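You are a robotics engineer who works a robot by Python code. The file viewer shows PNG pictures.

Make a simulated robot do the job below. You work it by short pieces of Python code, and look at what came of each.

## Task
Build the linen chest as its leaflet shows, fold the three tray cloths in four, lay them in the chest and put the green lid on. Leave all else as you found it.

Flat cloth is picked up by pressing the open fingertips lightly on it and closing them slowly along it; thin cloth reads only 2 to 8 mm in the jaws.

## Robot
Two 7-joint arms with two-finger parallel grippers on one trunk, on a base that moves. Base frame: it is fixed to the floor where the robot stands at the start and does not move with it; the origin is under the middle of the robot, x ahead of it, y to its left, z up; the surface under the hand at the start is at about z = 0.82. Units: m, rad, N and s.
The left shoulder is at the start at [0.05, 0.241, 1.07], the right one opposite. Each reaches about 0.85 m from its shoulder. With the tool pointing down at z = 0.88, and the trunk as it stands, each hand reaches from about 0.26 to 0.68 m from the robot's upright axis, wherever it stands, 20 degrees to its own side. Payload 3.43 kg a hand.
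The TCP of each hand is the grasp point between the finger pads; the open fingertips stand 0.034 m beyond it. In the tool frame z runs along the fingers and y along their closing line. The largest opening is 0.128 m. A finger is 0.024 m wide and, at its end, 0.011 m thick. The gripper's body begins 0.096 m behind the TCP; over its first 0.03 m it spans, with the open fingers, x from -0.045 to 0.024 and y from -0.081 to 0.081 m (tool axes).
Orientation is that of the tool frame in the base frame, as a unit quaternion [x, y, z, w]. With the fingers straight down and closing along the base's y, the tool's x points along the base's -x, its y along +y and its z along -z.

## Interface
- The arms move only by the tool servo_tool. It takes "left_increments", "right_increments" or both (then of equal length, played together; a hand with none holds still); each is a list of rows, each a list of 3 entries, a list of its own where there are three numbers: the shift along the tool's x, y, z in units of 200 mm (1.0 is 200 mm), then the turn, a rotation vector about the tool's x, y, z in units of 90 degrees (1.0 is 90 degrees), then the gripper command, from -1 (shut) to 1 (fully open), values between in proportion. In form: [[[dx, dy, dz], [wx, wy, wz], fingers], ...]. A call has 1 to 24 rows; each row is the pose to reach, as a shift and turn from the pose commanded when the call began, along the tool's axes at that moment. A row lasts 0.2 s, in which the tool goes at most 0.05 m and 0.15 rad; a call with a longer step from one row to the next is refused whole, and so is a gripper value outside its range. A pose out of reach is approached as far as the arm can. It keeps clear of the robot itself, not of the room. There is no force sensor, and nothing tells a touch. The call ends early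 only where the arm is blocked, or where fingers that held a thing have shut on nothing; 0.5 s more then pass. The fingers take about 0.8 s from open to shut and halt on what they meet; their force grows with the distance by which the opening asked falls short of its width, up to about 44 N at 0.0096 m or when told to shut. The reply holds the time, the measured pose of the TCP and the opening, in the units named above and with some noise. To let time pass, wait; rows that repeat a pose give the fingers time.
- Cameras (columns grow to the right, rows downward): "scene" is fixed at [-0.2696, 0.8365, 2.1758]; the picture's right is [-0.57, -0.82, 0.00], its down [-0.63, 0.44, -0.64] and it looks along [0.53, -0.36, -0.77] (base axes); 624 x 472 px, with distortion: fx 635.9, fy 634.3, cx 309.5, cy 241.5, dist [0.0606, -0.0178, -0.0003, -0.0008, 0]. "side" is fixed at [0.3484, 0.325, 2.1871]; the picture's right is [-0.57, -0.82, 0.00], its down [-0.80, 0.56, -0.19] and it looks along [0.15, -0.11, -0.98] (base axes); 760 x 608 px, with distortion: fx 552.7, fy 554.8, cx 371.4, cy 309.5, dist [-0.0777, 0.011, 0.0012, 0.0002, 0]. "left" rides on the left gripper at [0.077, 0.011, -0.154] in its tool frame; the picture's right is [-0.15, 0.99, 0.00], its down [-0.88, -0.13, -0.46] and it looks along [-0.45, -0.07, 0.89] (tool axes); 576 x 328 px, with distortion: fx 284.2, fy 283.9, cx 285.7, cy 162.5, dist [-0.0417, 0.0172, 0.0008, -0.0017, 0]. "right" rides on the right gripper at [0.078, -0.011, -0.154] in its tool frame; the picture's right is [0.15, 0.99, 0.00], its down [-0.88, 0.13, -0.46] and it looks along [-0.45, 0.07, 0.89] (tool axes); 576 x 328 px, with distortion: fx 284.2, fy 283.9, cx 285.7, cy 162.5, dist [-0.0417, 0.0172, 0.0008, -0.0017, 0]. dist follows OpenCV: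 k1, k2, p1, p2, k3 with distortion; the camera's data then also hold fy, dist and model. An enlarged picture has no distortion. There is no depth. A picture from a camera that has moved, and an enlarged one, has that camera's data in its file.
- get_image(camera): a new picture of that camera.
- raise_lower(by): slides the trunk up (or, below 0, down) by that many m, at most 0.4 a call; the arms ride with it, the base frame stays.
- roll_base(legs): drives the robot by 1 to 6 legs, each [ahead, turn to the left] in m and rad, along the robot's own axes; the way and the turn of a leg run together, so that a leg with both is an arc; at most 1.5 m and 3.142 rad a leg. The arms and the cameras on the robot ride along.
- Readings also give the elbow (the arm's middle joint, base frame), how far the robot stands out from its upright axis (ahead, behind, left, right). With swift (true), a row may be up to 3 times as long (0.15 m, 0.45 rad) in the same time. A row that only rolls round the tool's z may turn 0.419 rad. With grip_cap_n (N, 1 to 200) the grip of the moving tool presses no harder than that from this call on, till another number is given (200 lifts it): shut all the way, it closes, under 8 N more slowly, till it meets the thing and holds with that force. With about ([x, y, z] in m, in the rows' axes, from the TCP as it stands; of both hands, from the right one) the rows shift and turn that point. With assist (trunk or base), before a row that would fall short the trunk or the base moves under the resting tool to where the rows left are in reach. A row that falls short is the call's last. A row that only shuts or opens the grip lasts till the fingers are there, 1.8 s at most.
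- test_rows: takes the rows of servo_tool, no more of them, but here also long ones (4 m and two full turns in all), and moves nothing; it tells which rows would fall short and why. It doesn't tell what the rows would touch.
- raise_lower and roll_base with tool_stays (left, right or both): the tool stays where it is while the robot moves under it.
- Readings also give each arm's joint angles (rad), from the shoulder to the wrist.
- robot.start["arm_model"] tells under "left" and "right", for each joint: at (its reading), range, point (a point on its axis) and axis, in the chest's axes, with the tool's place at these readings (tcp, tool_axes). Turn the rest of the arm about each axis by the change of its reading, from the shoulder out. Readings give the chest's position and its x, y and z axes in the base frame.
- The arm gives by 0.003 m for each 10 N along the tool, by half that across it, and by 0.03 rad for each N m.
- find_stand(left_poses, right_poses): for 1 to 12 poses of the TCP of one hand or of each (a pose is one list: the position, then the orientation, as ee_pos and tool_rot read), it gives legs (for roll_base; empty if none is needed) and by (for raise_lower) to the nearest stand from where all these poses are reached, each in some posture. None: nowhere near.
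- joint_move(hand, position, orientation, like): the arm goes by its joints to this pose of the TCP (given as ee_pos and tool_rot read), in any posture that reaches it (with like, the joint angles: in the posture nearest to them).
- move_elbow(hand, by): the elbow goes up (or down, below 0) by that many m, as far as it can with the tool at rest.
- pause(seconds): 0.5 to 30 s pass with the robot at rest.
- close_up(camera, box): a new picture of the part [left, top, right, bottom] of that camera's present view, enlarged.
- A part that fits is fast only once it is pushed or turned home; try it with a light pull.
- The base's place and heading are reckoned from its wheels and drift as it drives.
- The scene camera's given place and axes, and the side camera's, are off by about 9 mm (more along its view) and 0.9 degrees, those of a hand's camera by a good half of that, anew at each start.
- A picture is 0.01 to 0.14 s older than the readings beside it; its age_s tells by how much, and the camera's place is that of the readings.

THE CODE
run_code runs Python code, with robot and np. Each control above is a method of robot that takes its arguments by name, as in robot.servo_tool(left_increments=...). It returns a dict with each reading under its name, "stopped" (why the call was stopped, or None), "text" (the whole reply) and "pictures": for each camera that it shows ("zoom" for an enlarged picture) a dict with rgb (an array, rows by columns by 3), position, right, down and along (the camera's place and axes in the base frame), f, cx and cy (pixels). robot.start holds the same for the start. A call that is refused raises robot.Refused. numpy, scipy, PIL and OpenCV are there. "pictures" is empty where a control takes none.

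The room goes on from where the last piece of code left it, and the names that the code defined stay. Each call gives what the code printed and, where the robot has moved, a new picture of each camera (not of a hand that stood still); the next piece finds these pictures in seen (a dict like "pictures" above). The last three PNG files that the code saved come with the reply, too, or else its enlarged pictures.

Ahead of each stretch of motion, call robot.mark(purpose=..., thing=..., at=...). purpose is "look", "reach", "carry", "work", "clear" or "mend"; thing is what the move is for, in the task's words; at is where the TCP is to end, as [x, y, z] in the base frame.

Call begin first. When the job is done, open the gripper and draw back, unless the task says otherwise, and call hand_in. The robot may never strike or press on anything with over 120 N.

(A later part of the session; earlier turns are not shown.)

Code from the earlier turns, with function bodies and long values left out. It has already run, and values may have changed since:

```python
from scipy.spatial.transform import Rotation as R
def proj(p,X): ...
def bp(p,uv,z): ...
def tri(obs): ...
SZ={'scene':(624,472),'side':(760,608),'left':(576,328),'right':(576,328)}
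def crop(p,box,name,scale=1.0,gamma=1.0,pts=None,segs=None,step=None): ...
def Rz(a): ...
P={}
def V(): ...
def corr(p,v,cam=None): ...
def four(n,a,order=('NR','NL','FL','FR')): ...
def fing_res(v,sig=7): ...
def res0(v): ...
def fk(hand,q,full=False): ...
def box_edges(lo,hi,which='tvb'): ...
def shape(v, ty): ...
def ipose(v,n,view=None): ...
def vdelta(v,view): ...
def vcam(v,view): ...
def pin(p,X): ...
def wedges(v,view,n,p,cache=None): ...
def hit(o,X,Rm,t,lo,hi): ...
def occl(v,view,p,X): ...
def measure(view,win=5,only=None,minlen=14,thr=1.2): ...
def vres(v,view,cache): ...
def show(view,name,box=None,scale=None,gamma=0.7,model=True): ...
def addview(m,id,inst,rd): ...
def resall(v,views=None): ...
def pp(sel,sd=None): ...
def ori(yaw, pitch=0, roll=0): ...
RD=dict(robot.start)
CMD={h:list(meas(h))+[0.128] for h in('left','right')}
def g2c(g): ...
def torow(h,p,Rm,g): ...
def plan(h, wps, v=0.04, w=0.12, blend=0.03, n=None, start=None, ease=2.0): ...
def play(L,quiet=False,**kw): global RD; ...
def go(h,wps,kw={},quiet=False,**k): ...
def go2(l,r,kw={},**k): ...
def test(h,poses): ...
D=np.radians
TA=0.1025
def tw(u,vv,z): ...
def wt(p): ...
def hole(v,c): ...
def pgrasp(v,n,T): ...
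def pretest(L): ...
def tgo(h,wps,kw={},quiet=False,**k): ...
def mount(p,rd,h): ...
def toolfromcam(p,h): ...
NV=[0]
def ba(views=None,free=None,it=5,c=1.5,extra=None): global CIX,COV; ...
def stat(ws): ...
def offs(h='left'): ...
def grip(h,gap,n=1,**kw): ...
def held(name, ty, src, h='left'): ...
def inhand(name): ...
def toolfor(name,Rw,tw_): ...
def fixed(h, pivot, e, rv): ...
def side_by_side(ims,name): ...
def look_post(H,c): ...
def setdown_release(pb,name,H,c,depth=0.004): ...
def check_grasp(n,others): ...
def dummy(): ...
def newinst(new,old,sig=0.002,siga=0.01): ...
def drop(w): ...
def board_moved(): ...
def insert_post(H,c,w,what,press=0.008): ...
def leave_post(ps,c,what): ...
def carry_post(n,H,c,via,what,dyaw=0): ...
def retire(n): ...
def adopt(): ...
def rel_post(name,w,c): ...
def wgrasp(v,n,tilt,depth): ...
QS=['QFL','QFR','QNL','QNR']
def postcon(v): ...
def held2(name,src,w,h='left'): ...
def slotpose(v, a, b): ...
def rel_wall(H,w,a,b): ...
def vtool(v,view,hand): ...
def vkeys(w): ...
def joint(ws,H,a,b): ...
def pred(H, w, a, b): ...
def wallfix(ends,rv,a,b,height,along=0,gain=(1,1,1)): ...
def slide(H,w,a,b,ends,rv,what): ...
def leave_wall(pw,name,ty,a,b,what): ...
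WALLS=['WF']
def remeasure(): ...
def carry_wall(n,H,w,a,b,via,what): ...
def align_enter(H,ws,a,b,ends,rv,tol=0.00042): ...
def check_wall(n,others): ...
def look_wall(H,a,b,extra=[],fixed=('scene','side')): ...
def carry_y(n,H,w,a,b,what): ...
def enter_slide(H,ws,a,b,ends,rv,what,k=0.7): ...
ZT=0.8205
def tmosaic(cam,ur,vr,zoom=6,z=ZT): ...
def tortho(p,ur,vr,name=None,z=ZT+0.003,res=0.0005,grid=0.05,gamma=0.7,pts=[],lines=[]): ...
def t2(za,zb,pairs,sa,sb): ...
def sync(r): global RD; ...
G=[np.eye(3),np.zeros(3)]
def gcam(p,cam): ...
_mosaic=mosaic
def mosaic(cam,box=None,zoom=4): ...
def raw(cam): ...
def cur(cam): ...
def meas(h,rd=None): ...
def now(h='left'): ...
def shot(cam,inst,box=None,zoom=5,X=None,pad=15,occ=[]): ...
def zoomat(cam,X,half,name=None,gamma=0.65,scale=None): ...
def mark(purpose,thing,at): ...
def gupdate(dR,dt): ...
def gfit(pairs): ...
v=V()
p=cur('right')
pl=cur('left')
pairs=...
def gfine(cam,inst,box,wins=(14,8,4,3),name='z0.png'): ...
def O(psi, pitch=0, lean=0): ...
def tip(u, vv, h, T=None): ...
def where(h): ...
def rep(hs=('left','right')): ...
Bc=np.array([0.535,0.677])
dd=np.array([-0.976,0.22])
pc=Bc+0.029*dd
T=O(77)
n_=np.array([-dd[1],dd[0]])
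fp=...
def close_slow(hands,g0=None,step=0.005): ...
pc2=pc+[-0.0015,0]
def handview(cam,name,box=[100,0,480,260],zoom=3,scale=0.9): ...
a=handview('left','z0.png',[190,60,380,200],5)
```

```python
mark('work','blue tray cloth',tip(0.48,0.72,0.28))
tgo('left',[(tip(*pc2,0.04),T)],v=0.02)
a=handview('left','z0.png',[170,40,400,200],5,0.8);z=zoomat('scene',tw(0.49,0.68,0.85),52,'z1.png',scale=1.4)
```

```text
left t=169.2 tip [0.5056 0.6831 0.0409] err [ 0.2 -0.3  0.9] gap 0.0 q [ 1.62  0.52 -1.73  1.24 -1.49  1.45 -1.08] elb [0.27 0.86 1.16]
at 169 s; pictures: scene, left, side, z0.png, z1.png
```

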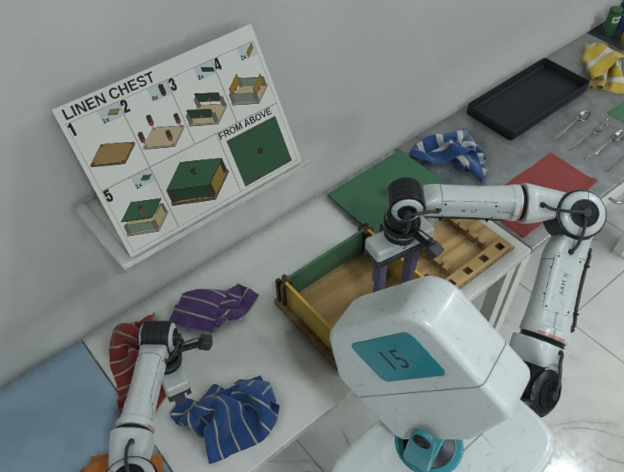

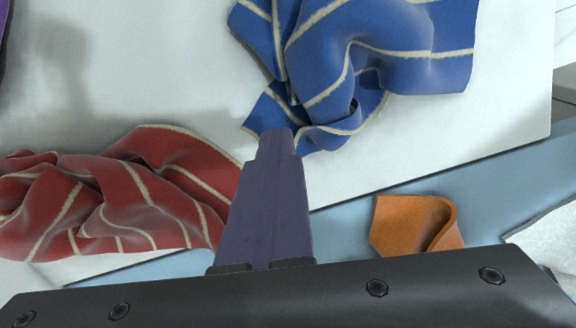

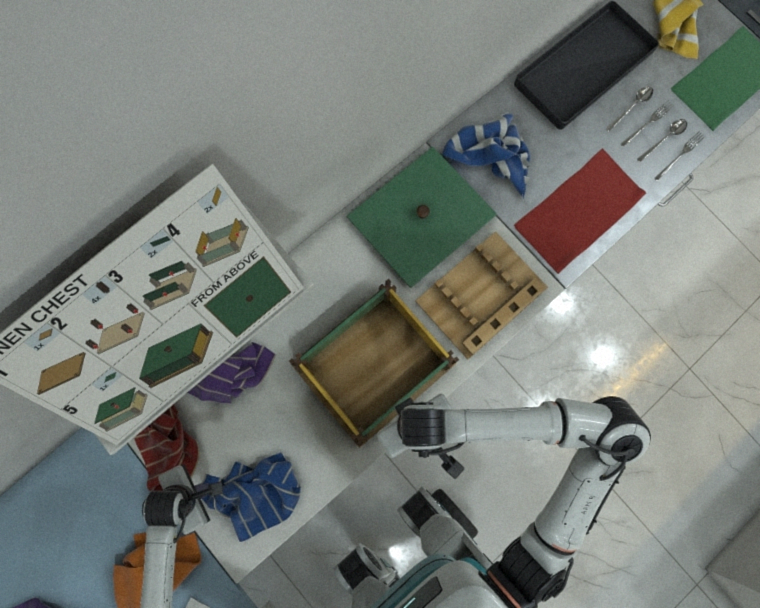

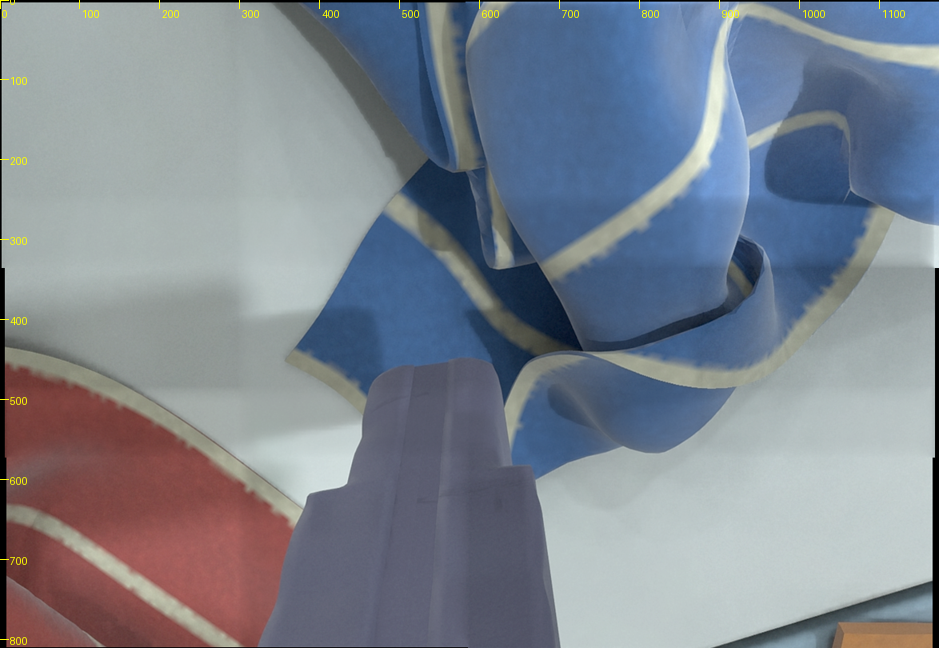

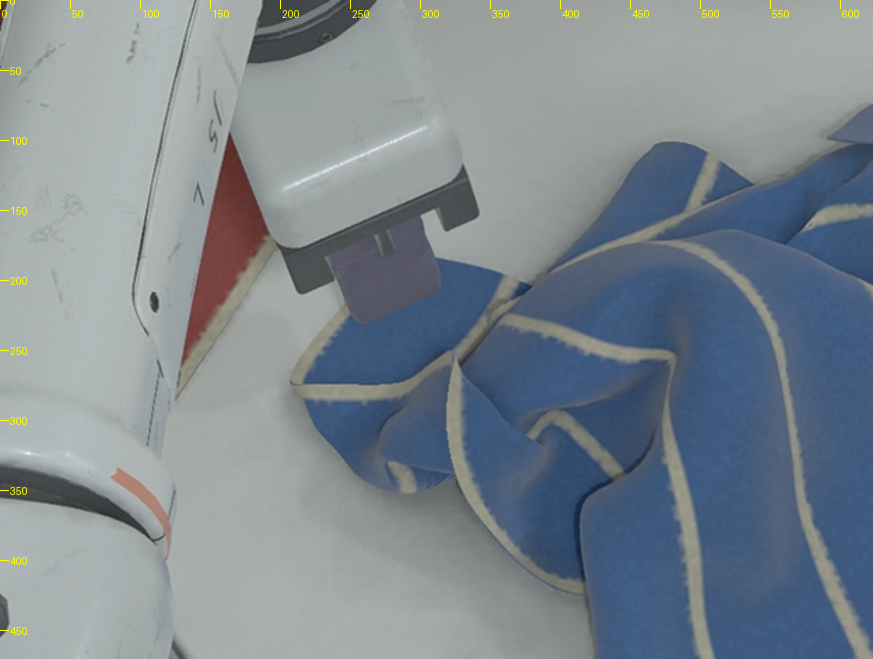

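```python
aL=corr(mosaic('left',[180,0,480,200],5),V());crop(aL,[0,0,aL['rgb'].shape[1],aL['rgb'].shape[0]],'z0.png',0.85,0.6)
aR=zoomat('right',tw(0.47,0.62,0.84),48,'z1.png',gamma=0.6)
aS=zoomat('side',tw(0.47,0.64,0.84),63,'z2.png',gamma=0.6)
```

```text
at 169 s; pictures: z0.png, z1.png, z2.png
```

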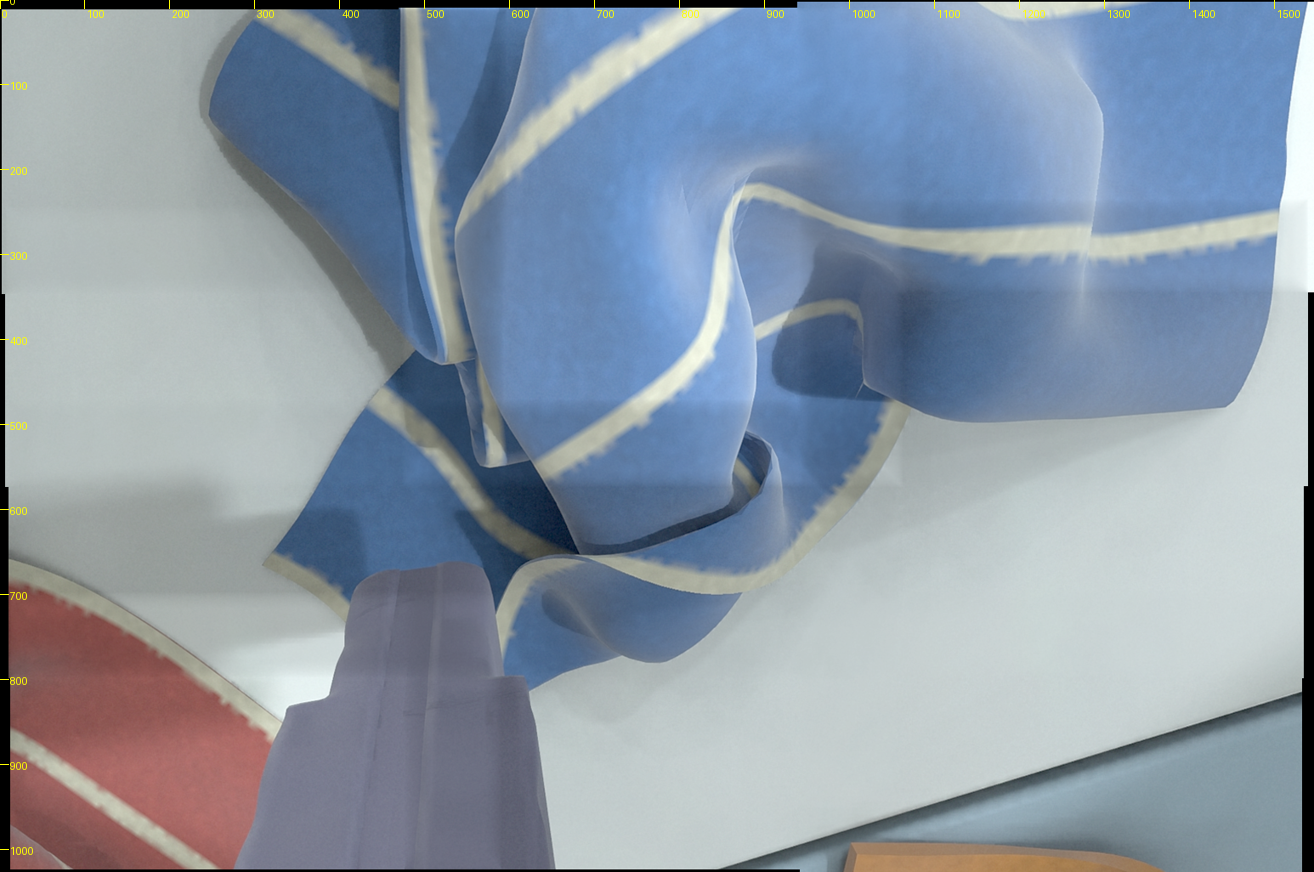

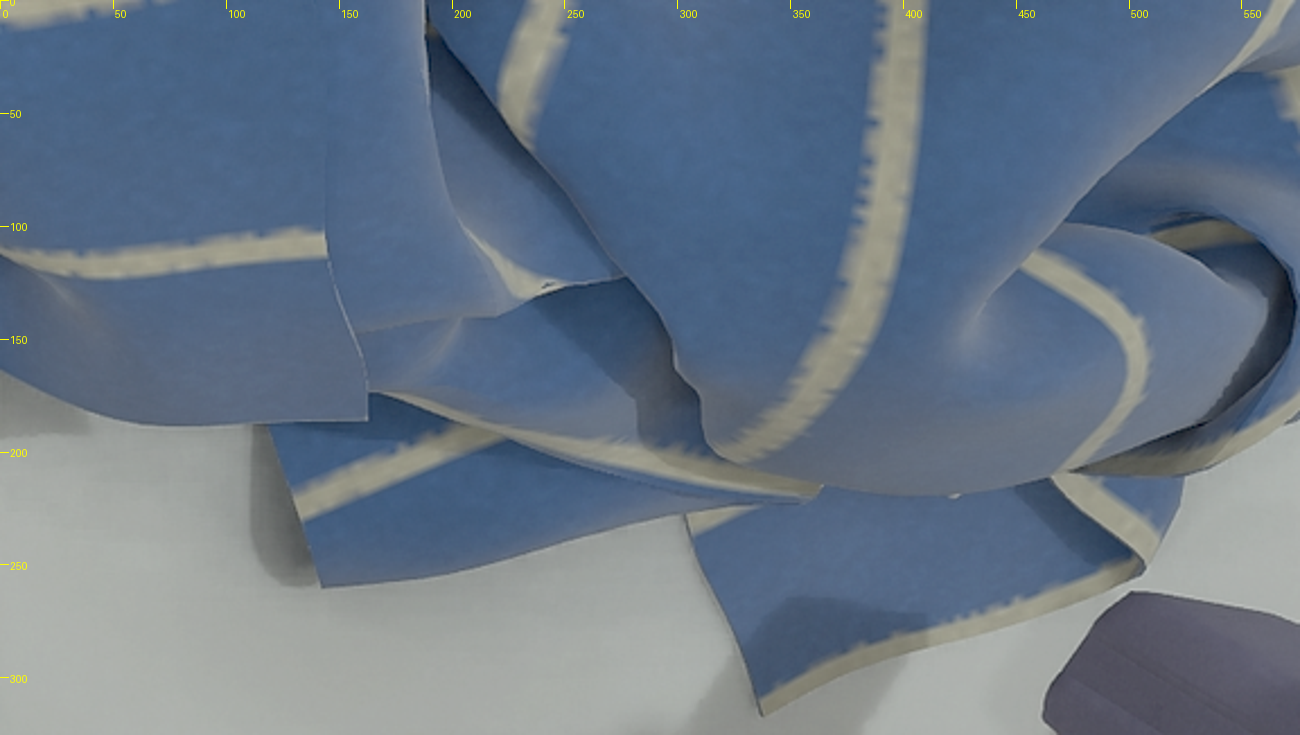

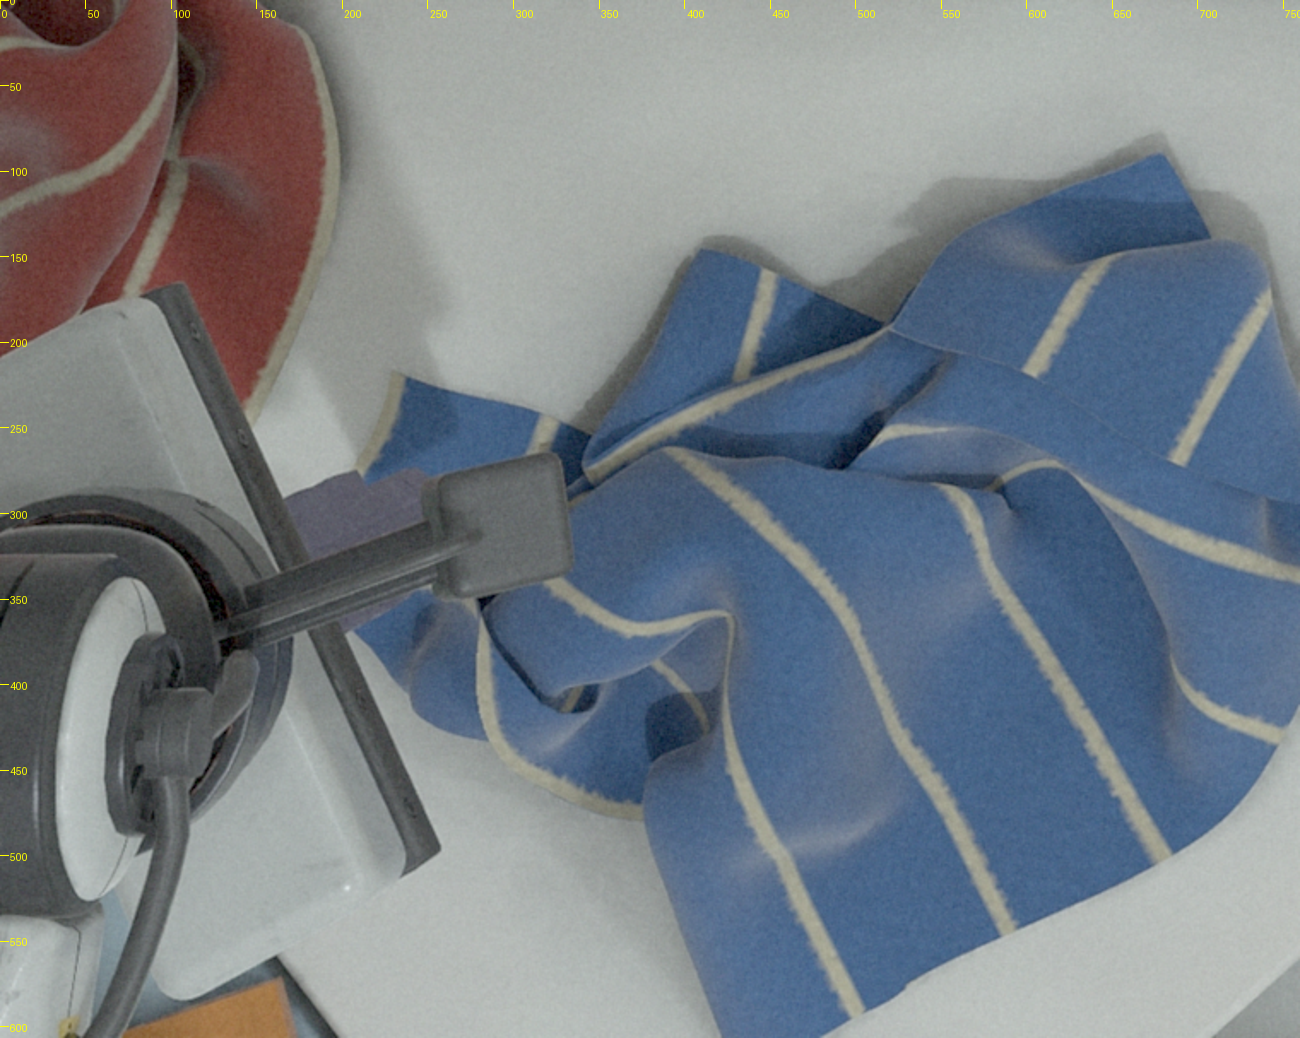

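```python
def tri2(obs):
    X,e=tri([(z,(np.array(u)+.5)/s-.5) for z,u,s in obs]);q=wt(X);q[2]-=ZT;return q,e
sL,sR,sS=0.85,1300/576,1300/760
print('B',tri2([(aL,(263,564),sL),(aR,(762,716),sR),(aS,(395,372),sS)]))
print('s1',tri2([(aL,(372,398),sL),(aR,(689,522),sR),(aS,(548,415),sS)]))
print('fold',wt(bp(aR,np.array((1145,570))/sR,ZT+0.002)[0]))
print('riser top',tri2([(aL,(590,556),sL),(aR,(1058,476),sR),(aS,(474,598),sS)]))
print('D',tri2([(aR,(367,420),sR),(aS,(889,327),sS)]))
```

```text
B (array([0.5378, 0.6732, 0.0004]), [0.0006, 0.0002, 0.0005])
s1 (array([ 0.5057,  0.6521, -0.001 ]), [0.0003, 0.0003, 0.0006])
fold [0.5145 0.7181 0.8225]
riser top (array([0.4825, 0.683 , 0.0227]), [0.0061, 0.0062, 0.0006])
D (array([0.4659, 0.5691, 0.0382]), [0.0002, 0.0002])
at 169 s; pictures: none, as the robot has not moved
```

```python
def close_slow(hands,step=0.005,rise=0.0006):
    L={}
    for h in hands:
        g=CMD[h][2];gs=list(np.arange(g-step,0.0115,-step))+[0.0];n=len(gs)
        L[h]=[(CMD[h][0]+[0,0,rise*(i+1)/n],CMD[h][1],x) for i,x in enumerate(gs)];L[h].append(L[h][-1])
    return play(L)
T=O(33);pc=np.array([0.5068,0.6955])
mark('mend','blue tray cloth',tip(*pc,0))
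tgo('left',[(tip(*pc,0.058),O(50),0.055),(tip(*pc,0.045),T,0.062),(tip(*pc,0.008),T,None,0.6),(tip(*pc,-0.002),T,None,0.2)],blend=0.006)
a0=handview('left',None,[170,40,400,200],4,0.8)
close_slow(['left'])
a1=handview('left',None,[170,40,400,200],4,0.8)
side_by_side([crop(a,[0,0,a['rgb'].shape[1],a['rgb'].shape[0]],None,0.75,0.7) for a in(a0,a1)],'z0.png')
```

```text
left t=171.5 tip [0.5071 0.695  0.0005] err [ 0.4 -0.5  2.5] gap 0.0607 q [ 1.53  0.52 -1.72  1.21 -1.54  1.4  -1.89] elb [0.26 0.86 1.14]
left t=181.1 tip [0.5073 0.6951 0.0009] err [ 0.4 -0.3  2.3] gap 0.0061 q [ 1.53  0.53 -1.72  1.22 -1.54  1.4  -1.89] elb [0.26 0.87 1.14]
at 181 s; pictures: scene, left, side, z0.png
```

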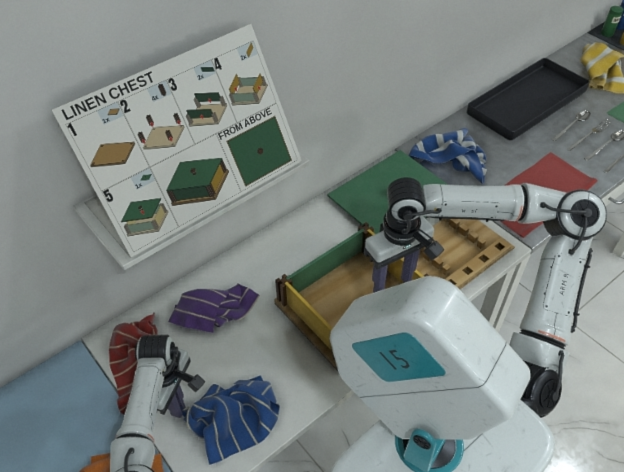

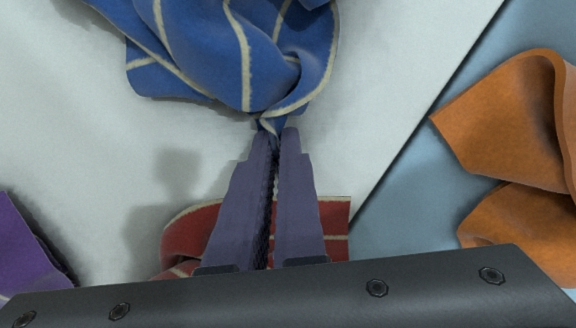

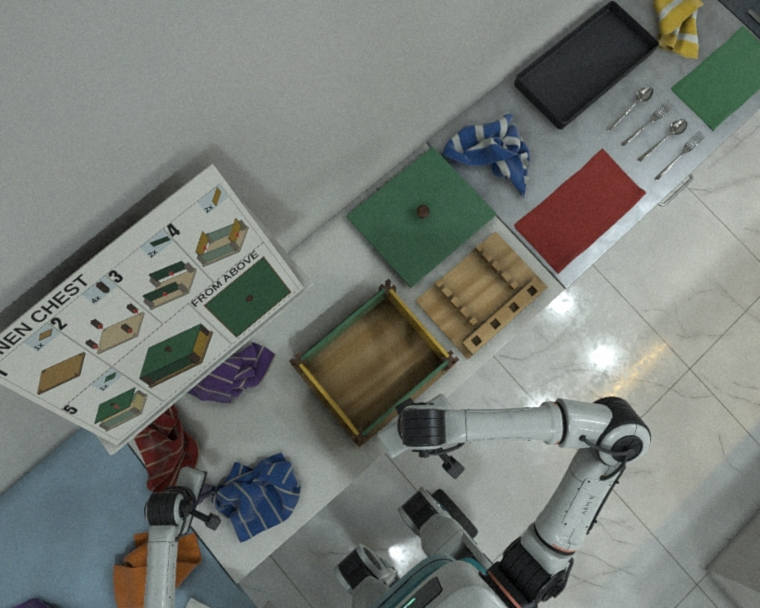

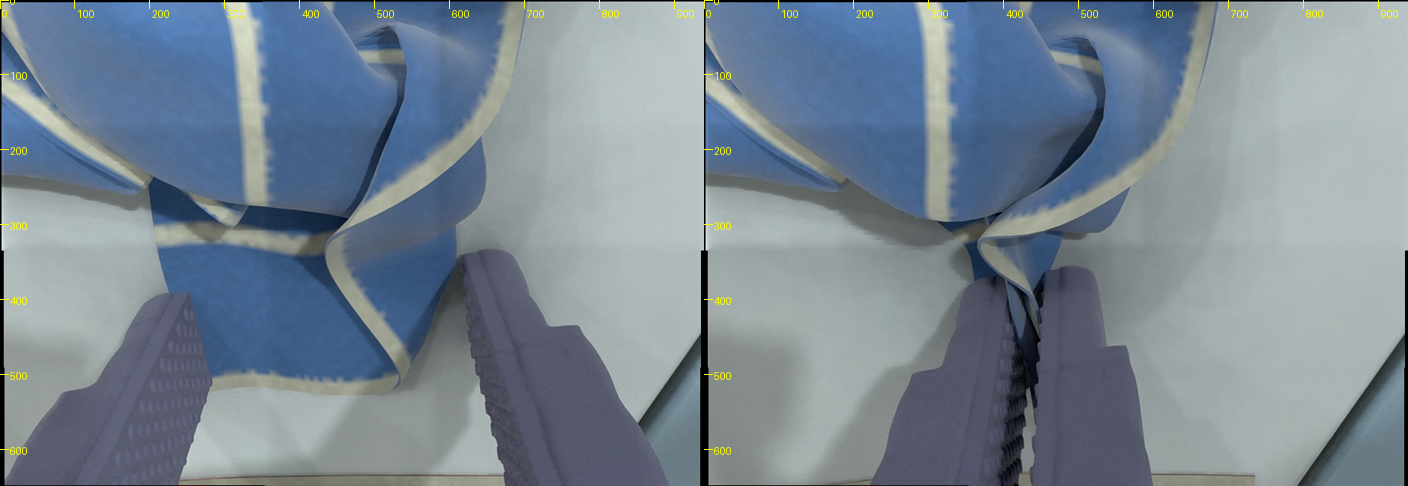

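```python
mark('work','blue tray cloth',tip(0.48,0.735,0.24))
tgo('left',[(tip(0.507,0.70,0.06),O(42),None,0.7),(tip(0.48,0.735,0.24),O(90))],v=0.035)
def views(c,half=75,names=('z0.png','z1.png')):
    global zS,zC
    zS=zoomat('side',tw(*c),half*1.15,names[0],scale=1.4);zC=zoomat('scene',tw(*c),half,names[1],scale=1.7)
views((0.45,0.62,0.89),90)
aR=corr(mosaic('right',[400,40,576,250],4),V());crop(aR,[0,0,aR['rgb'].shape[1],aR['rgb'].shape[0]],'z2.png',1,0.7)
```

```text
left t=183.7 tip [0.4802 0.7346 0.2406] err [ 0.  -0.4  0.6] gap 0.0024 q [ 1.94  0.61 -1.62  1.23 -1.34  1.82 -0.94] elb [0.23 0.89 1.25]
at 186 s; pictures: scene, left, side, z0.png, z1.png, z2.png
```

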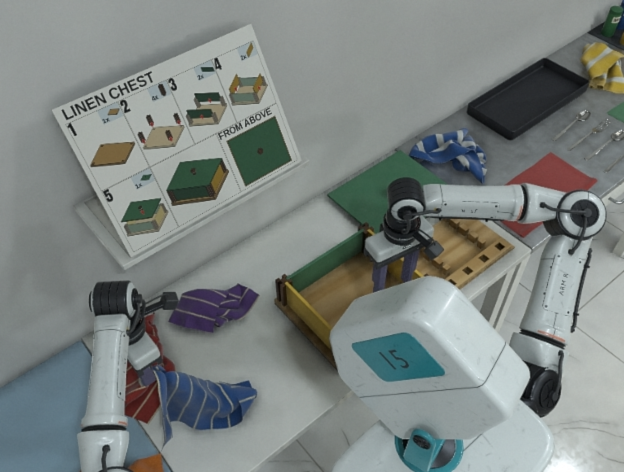

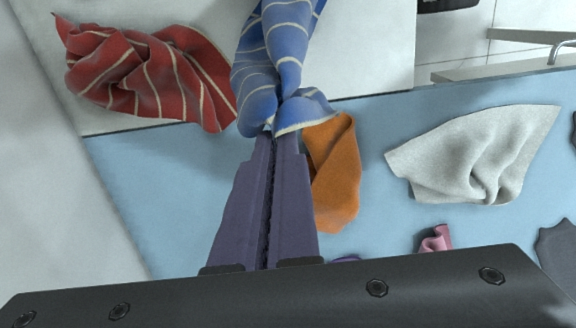

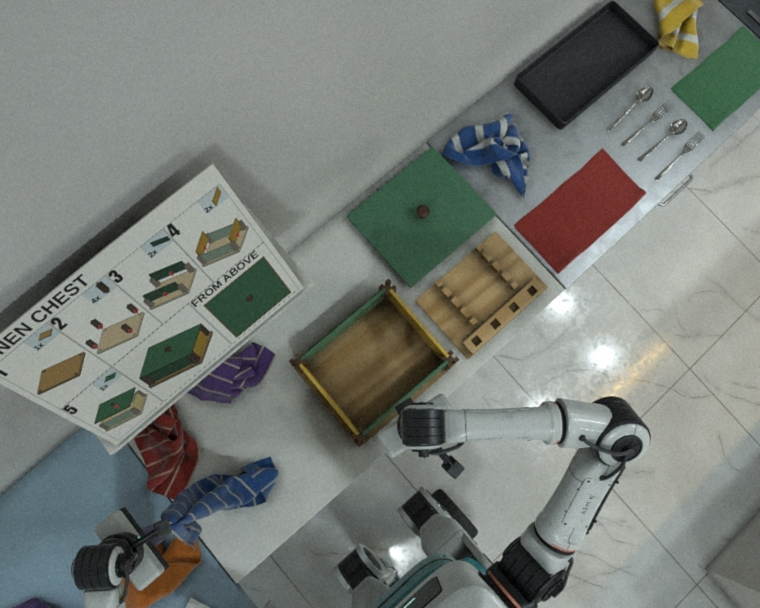

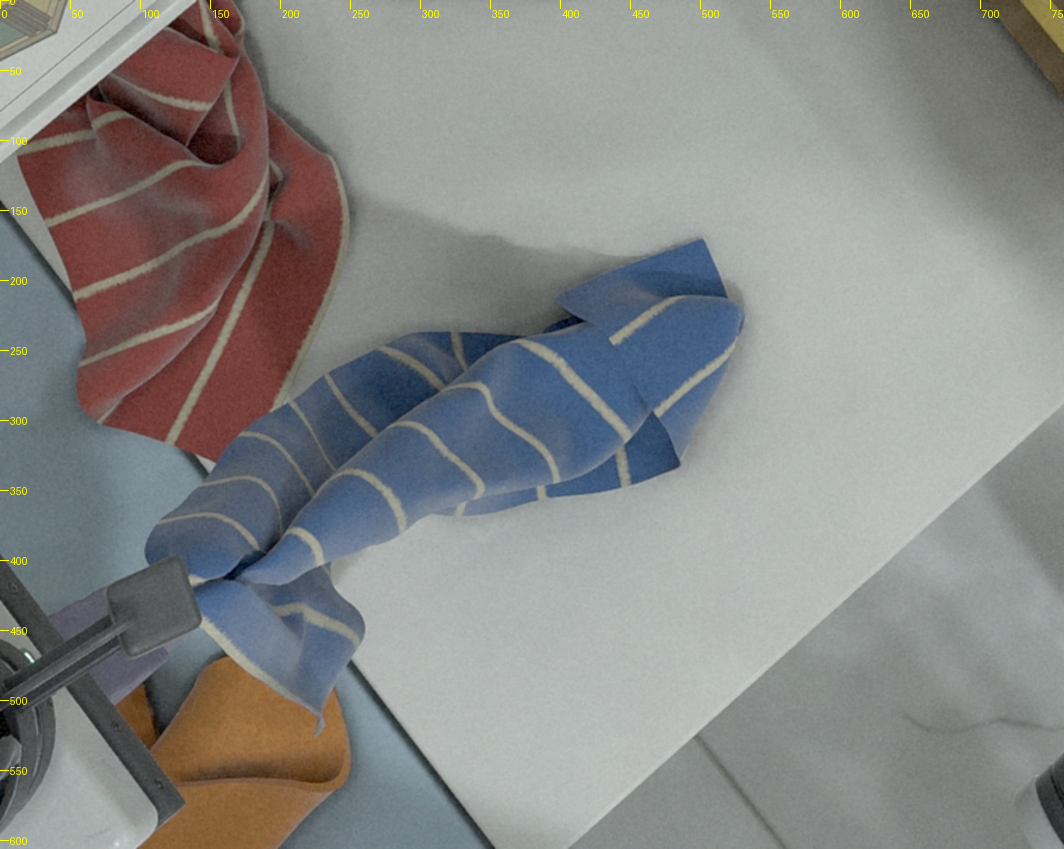

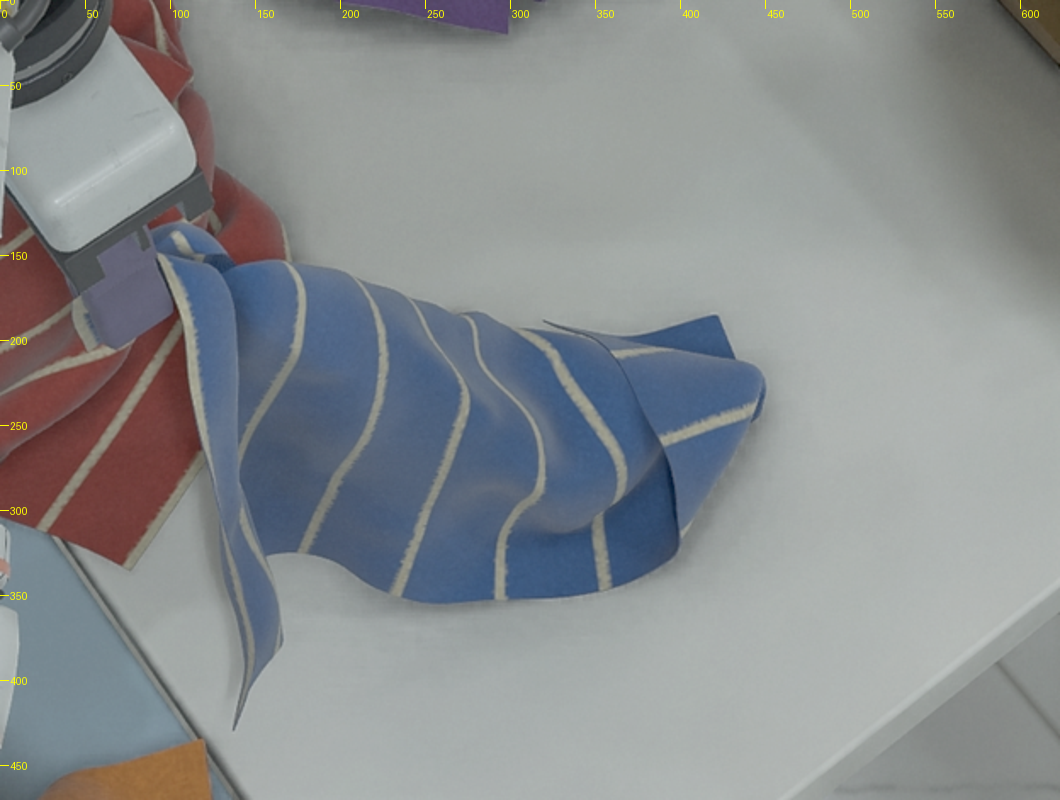

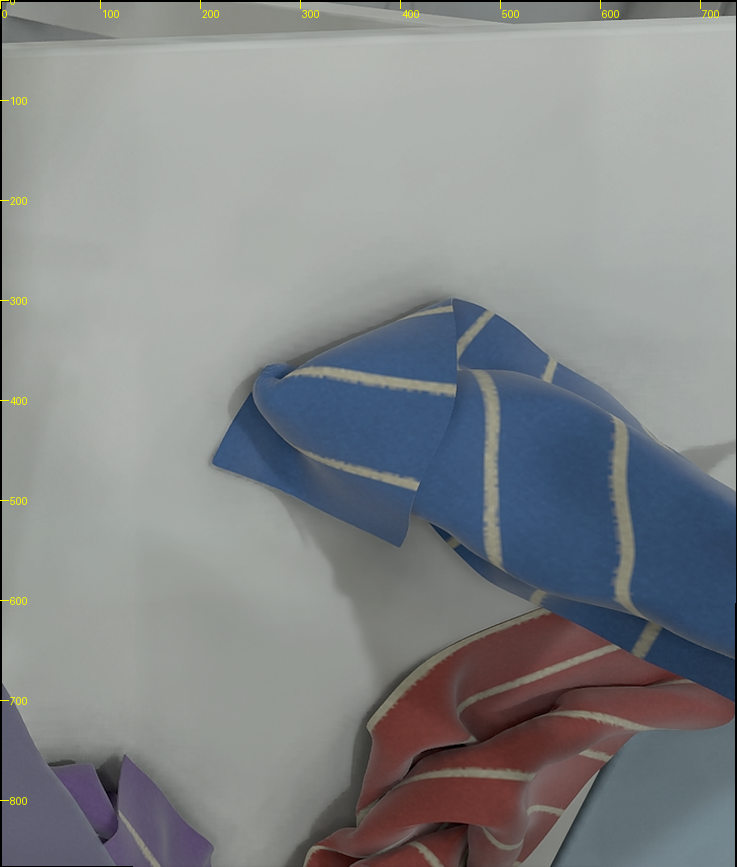

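```python
for n,a,b in [('E',(318,735),(233,731)),('E s1',(358,643),(283,640)),('top of short edge',(201,620),(160,256)),('s3?',(459,514),(303,551)),('s4',(541,498),(397,595)),('s5',(626,486),(501,600)),('s6',(679,462),(604,590)),('D',(556,300),(544,321)),('C',(703,239),(718,316)),('Ds1',(610,343),(612,357)),('Ds2',(653,413),(663,443))]:
    print(n,tri2([(zS,a,1.4),(zC,b,1.7)]))
aL=handview('left','z0.png',[170,0,400,170],5,1.0)
```

```text
E (array([0.4069, 0.7728, 0.085 ]), [0.0016, 0.0016])
E s1 (array([0.4269, 0.7403, 0.0764]), [0.0003, 0.0003])
top of short edge (array([0.4697, 0.7171, 0.2654]), [0.0044, 0.0044])
s3? (array([0.4551, 0.6995, 0.0377]), [0.019, 0.019])
s4 (array([ 0.4368,  0.6771, -0.0014]), [0.0189, 0.0189])
s5 (array([ 0.4148,  0.6459, -0.0125]), [0.0192, 0.0192])
s6 (array([ 0.4023,  0.6166, -0.0225]), [0.0123, 0.0123])
D (array([0.4881, 0.5909, 0.0412]), [0.0005, 0.0005])
C (array([0.4666, 0.5284, 0.0006]), [0.0001, 0.0001])
Ds1 (array([0.4555, 0.5816, 0.0491]), [0.0001, 0.0001])
Ds2 (array([0.4176, 0.5866, 0.0434]), [0.0011, 0.0011])
at 186 s; pictures: z0.png
```

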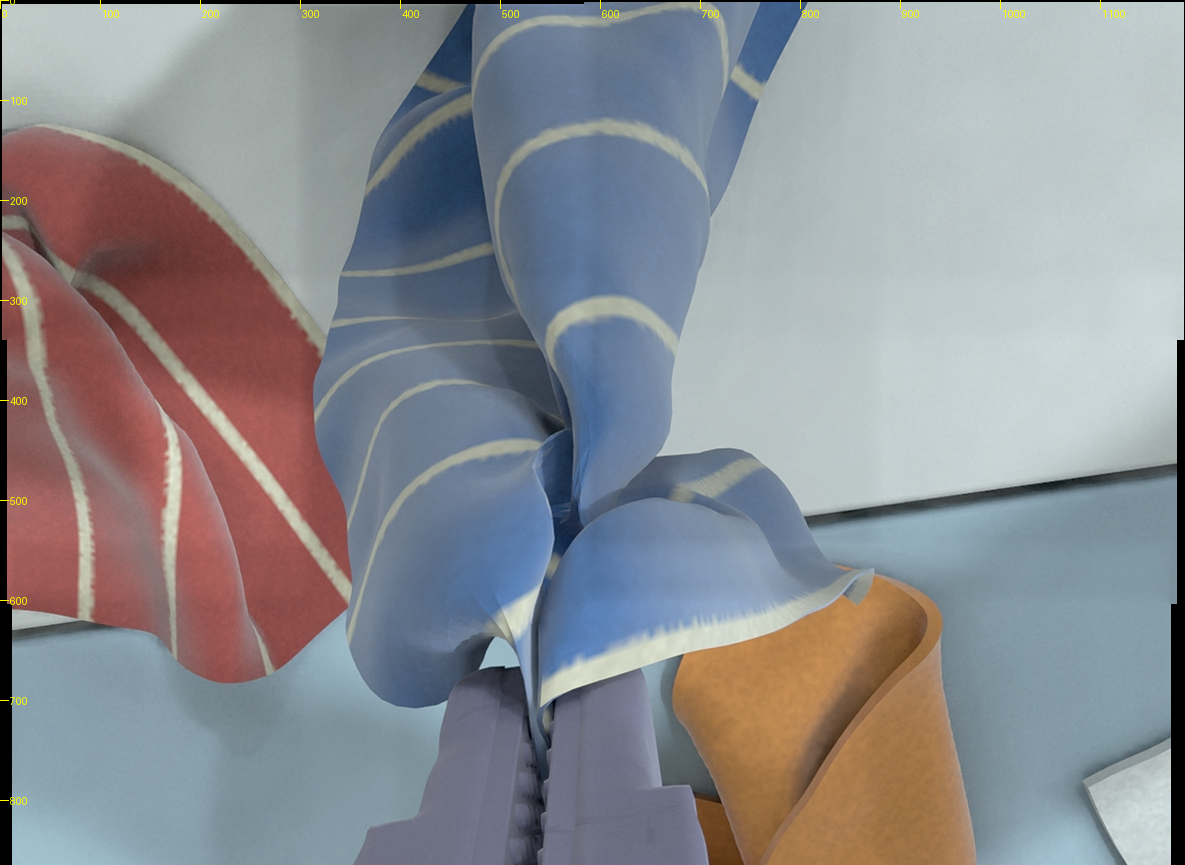

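```python
for uu,vv,hh,T_,nm in[(0.44,0.66,0.46,O(90),'vert'),(0.44,0.66,0.46,O(90,0,25),'lean25'),(0.44,0.66,0.46,O(90,0,45),'lean45'),(0.44,0.66,0.46,O(90,-30,20),'out30 lean20'),(0.44,0.66,0.46,O(90,-30,35),'out30 lean35')]:
    L=plan('left',[(tip(uu,vv,hh,T_),T_)]);print(nm,robot.test_rows(left_increments=[torow('left',*q) for q in L])['text'])
print(RD['trunk travel left (down, up)']);dummy()
```

```text
vert left hand would fall short: row 8 (row 8: joint 3, 6 at its end (1 is at the shoulder); short by 0.009 m and 0.0 rad; the last pose is in reach with the trunk moved by 0.05 m; with assist the robot looks for a place from which the rows are in reach)
lean25 every row is in reach
lean45 every row is in reach
out30 lean20 every row is in reach
out30 lean35 every row is in reach
[-0.326, 0.075]
at 186 s; pictures: scene, side, d.png
```

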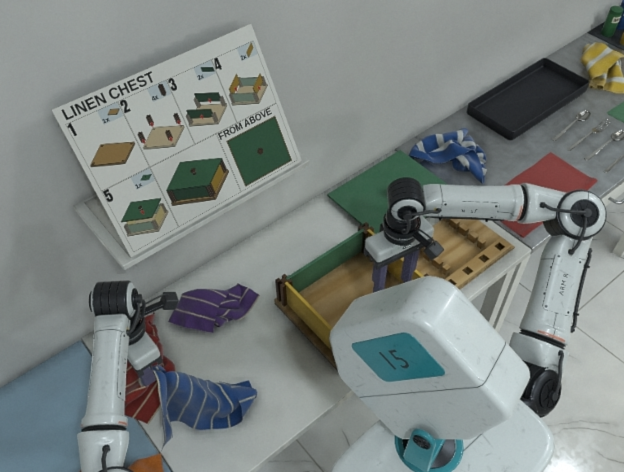

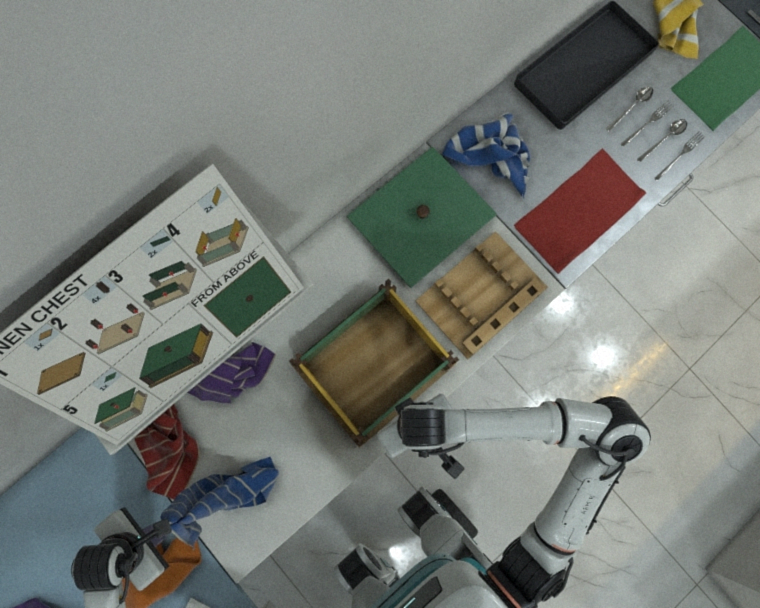

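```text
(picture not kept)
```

```python
T=O(90,0,15)
mark('work','blue tray cloth',tip(0.44,0.655,0.47,T))
tgo('left',[(tip(0.44,0.655,0.47,T),T)],v=0.035)
r=robot.pause(seconds=0.8);RD={**RD,**r}
views((0.44,0.62,0.97),100)
aR=corr(mosaic('right',[400,0,576,250],4),V());crop(aR,[0,0,aR['rgb'].shape[1],aR['rgb'].shape[0]],'z2.png',0.8,0.7);rep()
```

```text
left t=188.6 tip [0.4394 0.6549 0.4707] err [-0.5 -0.1  0.7] gap 0.0024 q [ 2.48  0.35 -1.78  0.99 -1.07  1.91 -0.91] elb [0.17 0.81 1.39]
left t=189.5 tip [0.4393 0.6551 0.4705] err [-0.7  0.1  0.5] gap 0.0024 q [ 2.48  0.35 -1.78  0.99 -1.07  1.91 -0.91] elb [0.17 0.81 1.39]
right t=189.5 tip [0.3212 0.2358 0.2655] err [ 0.1 -0.   0.3] gap 0.059 q [ 2.56  0.87 -2.13  1.9  -0.94  1.63 -2.09] elb [0.12 0.02 1.33]
at 193 s; pictures: scene, left, side, z0.png, z1.png, z2.png
```

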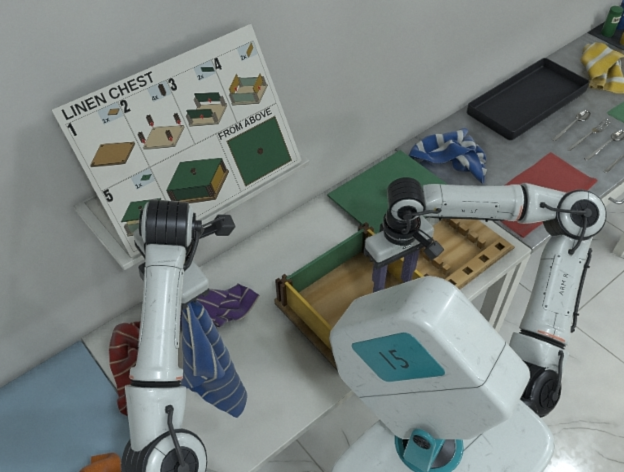

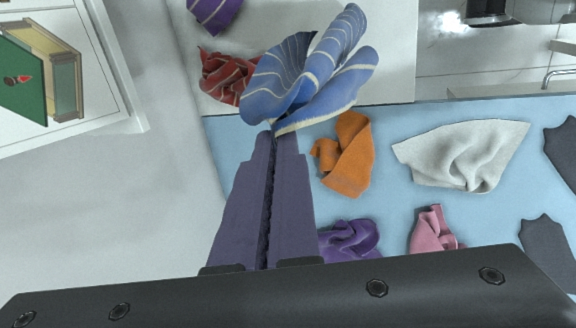

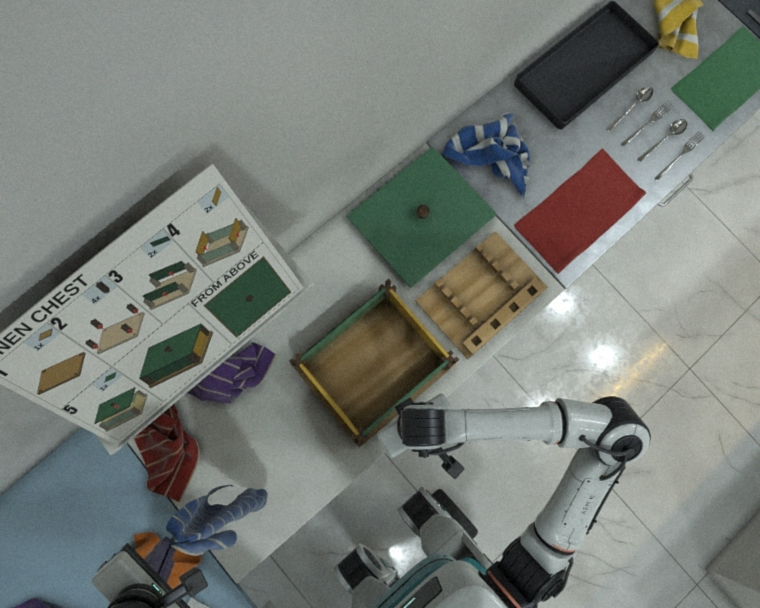

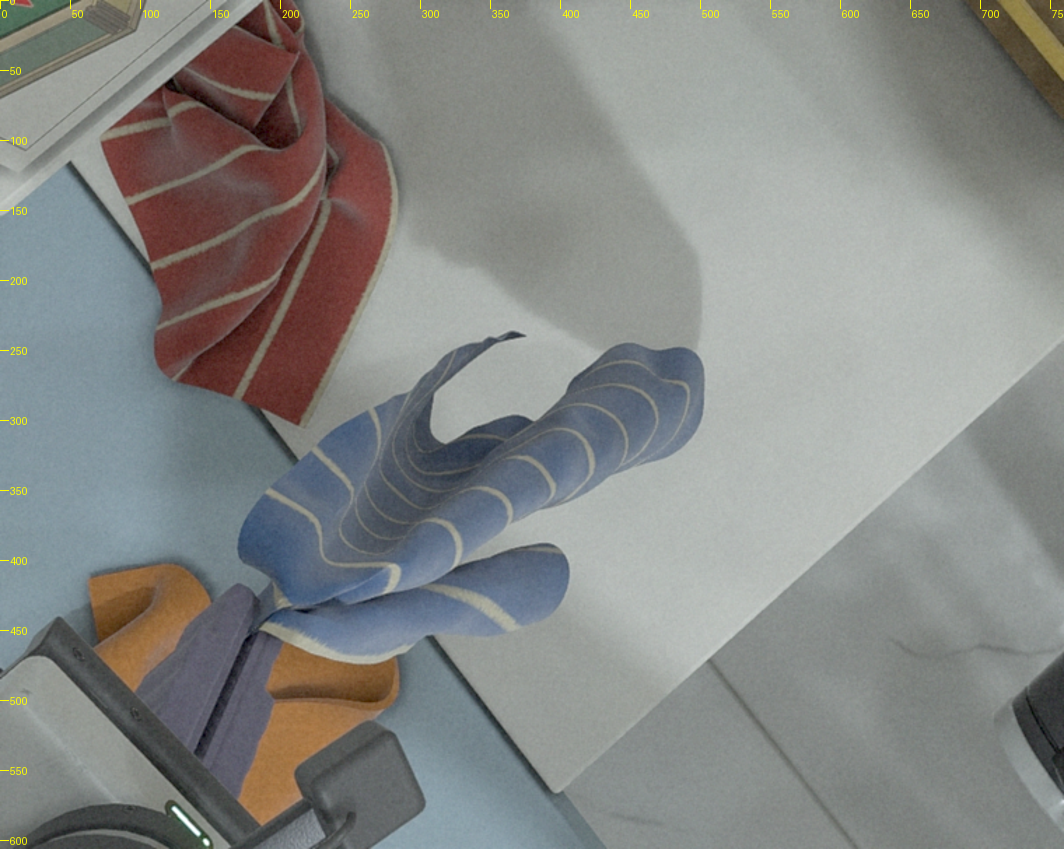

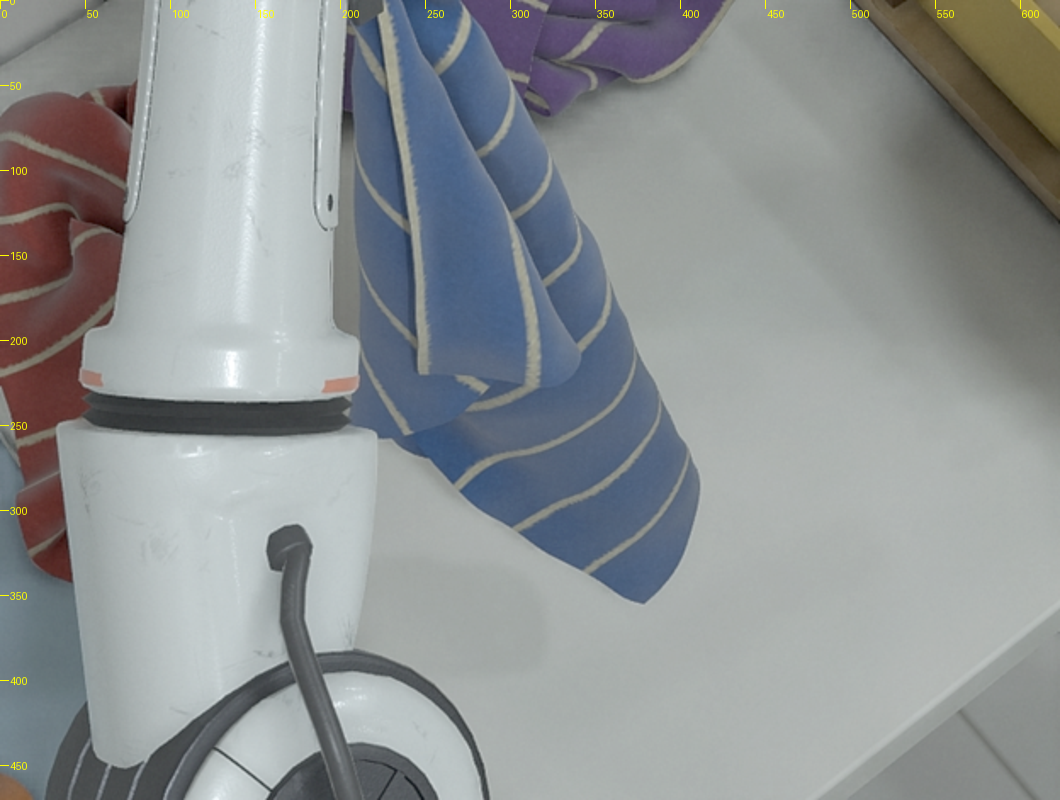

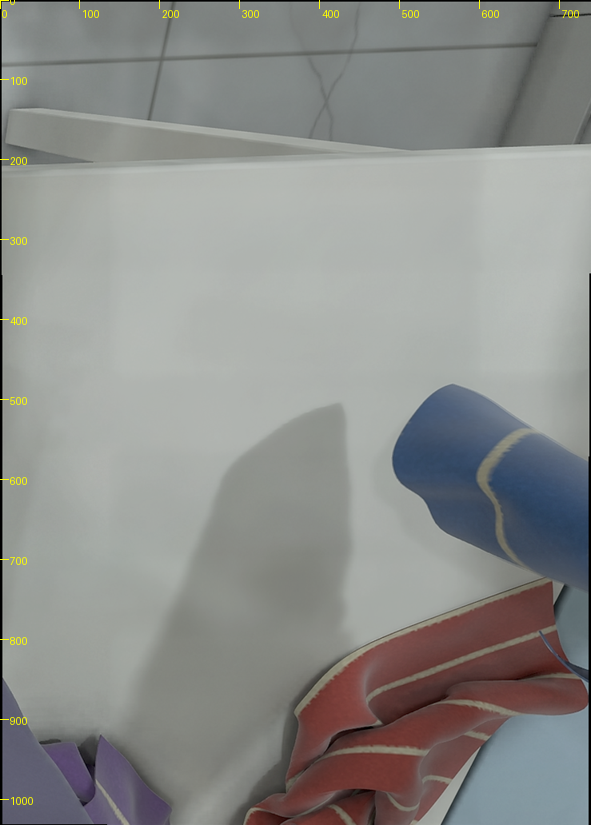

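```python
Fq,e=tri2([(zS,(525,336),1.4),(aR,(540,631),0.8)]);print(Fq,e)
Fw=tw(Fq[0],Fq[1],Fq[2]+ZT)
f1=zoomat('left',Fw,55,'z0.png',scale=1.8);f2=zoomat('side',Fw,63,'z1.png',scale=1.3);f3=zoomat('right',Fw,48,'z2.png',scale=1.6)
```

```text
[0.4716 0.6125 0.1315] [0.0042, 0.0042]
at 193 s; pictures: z0.png, z1.png, z2.png
```

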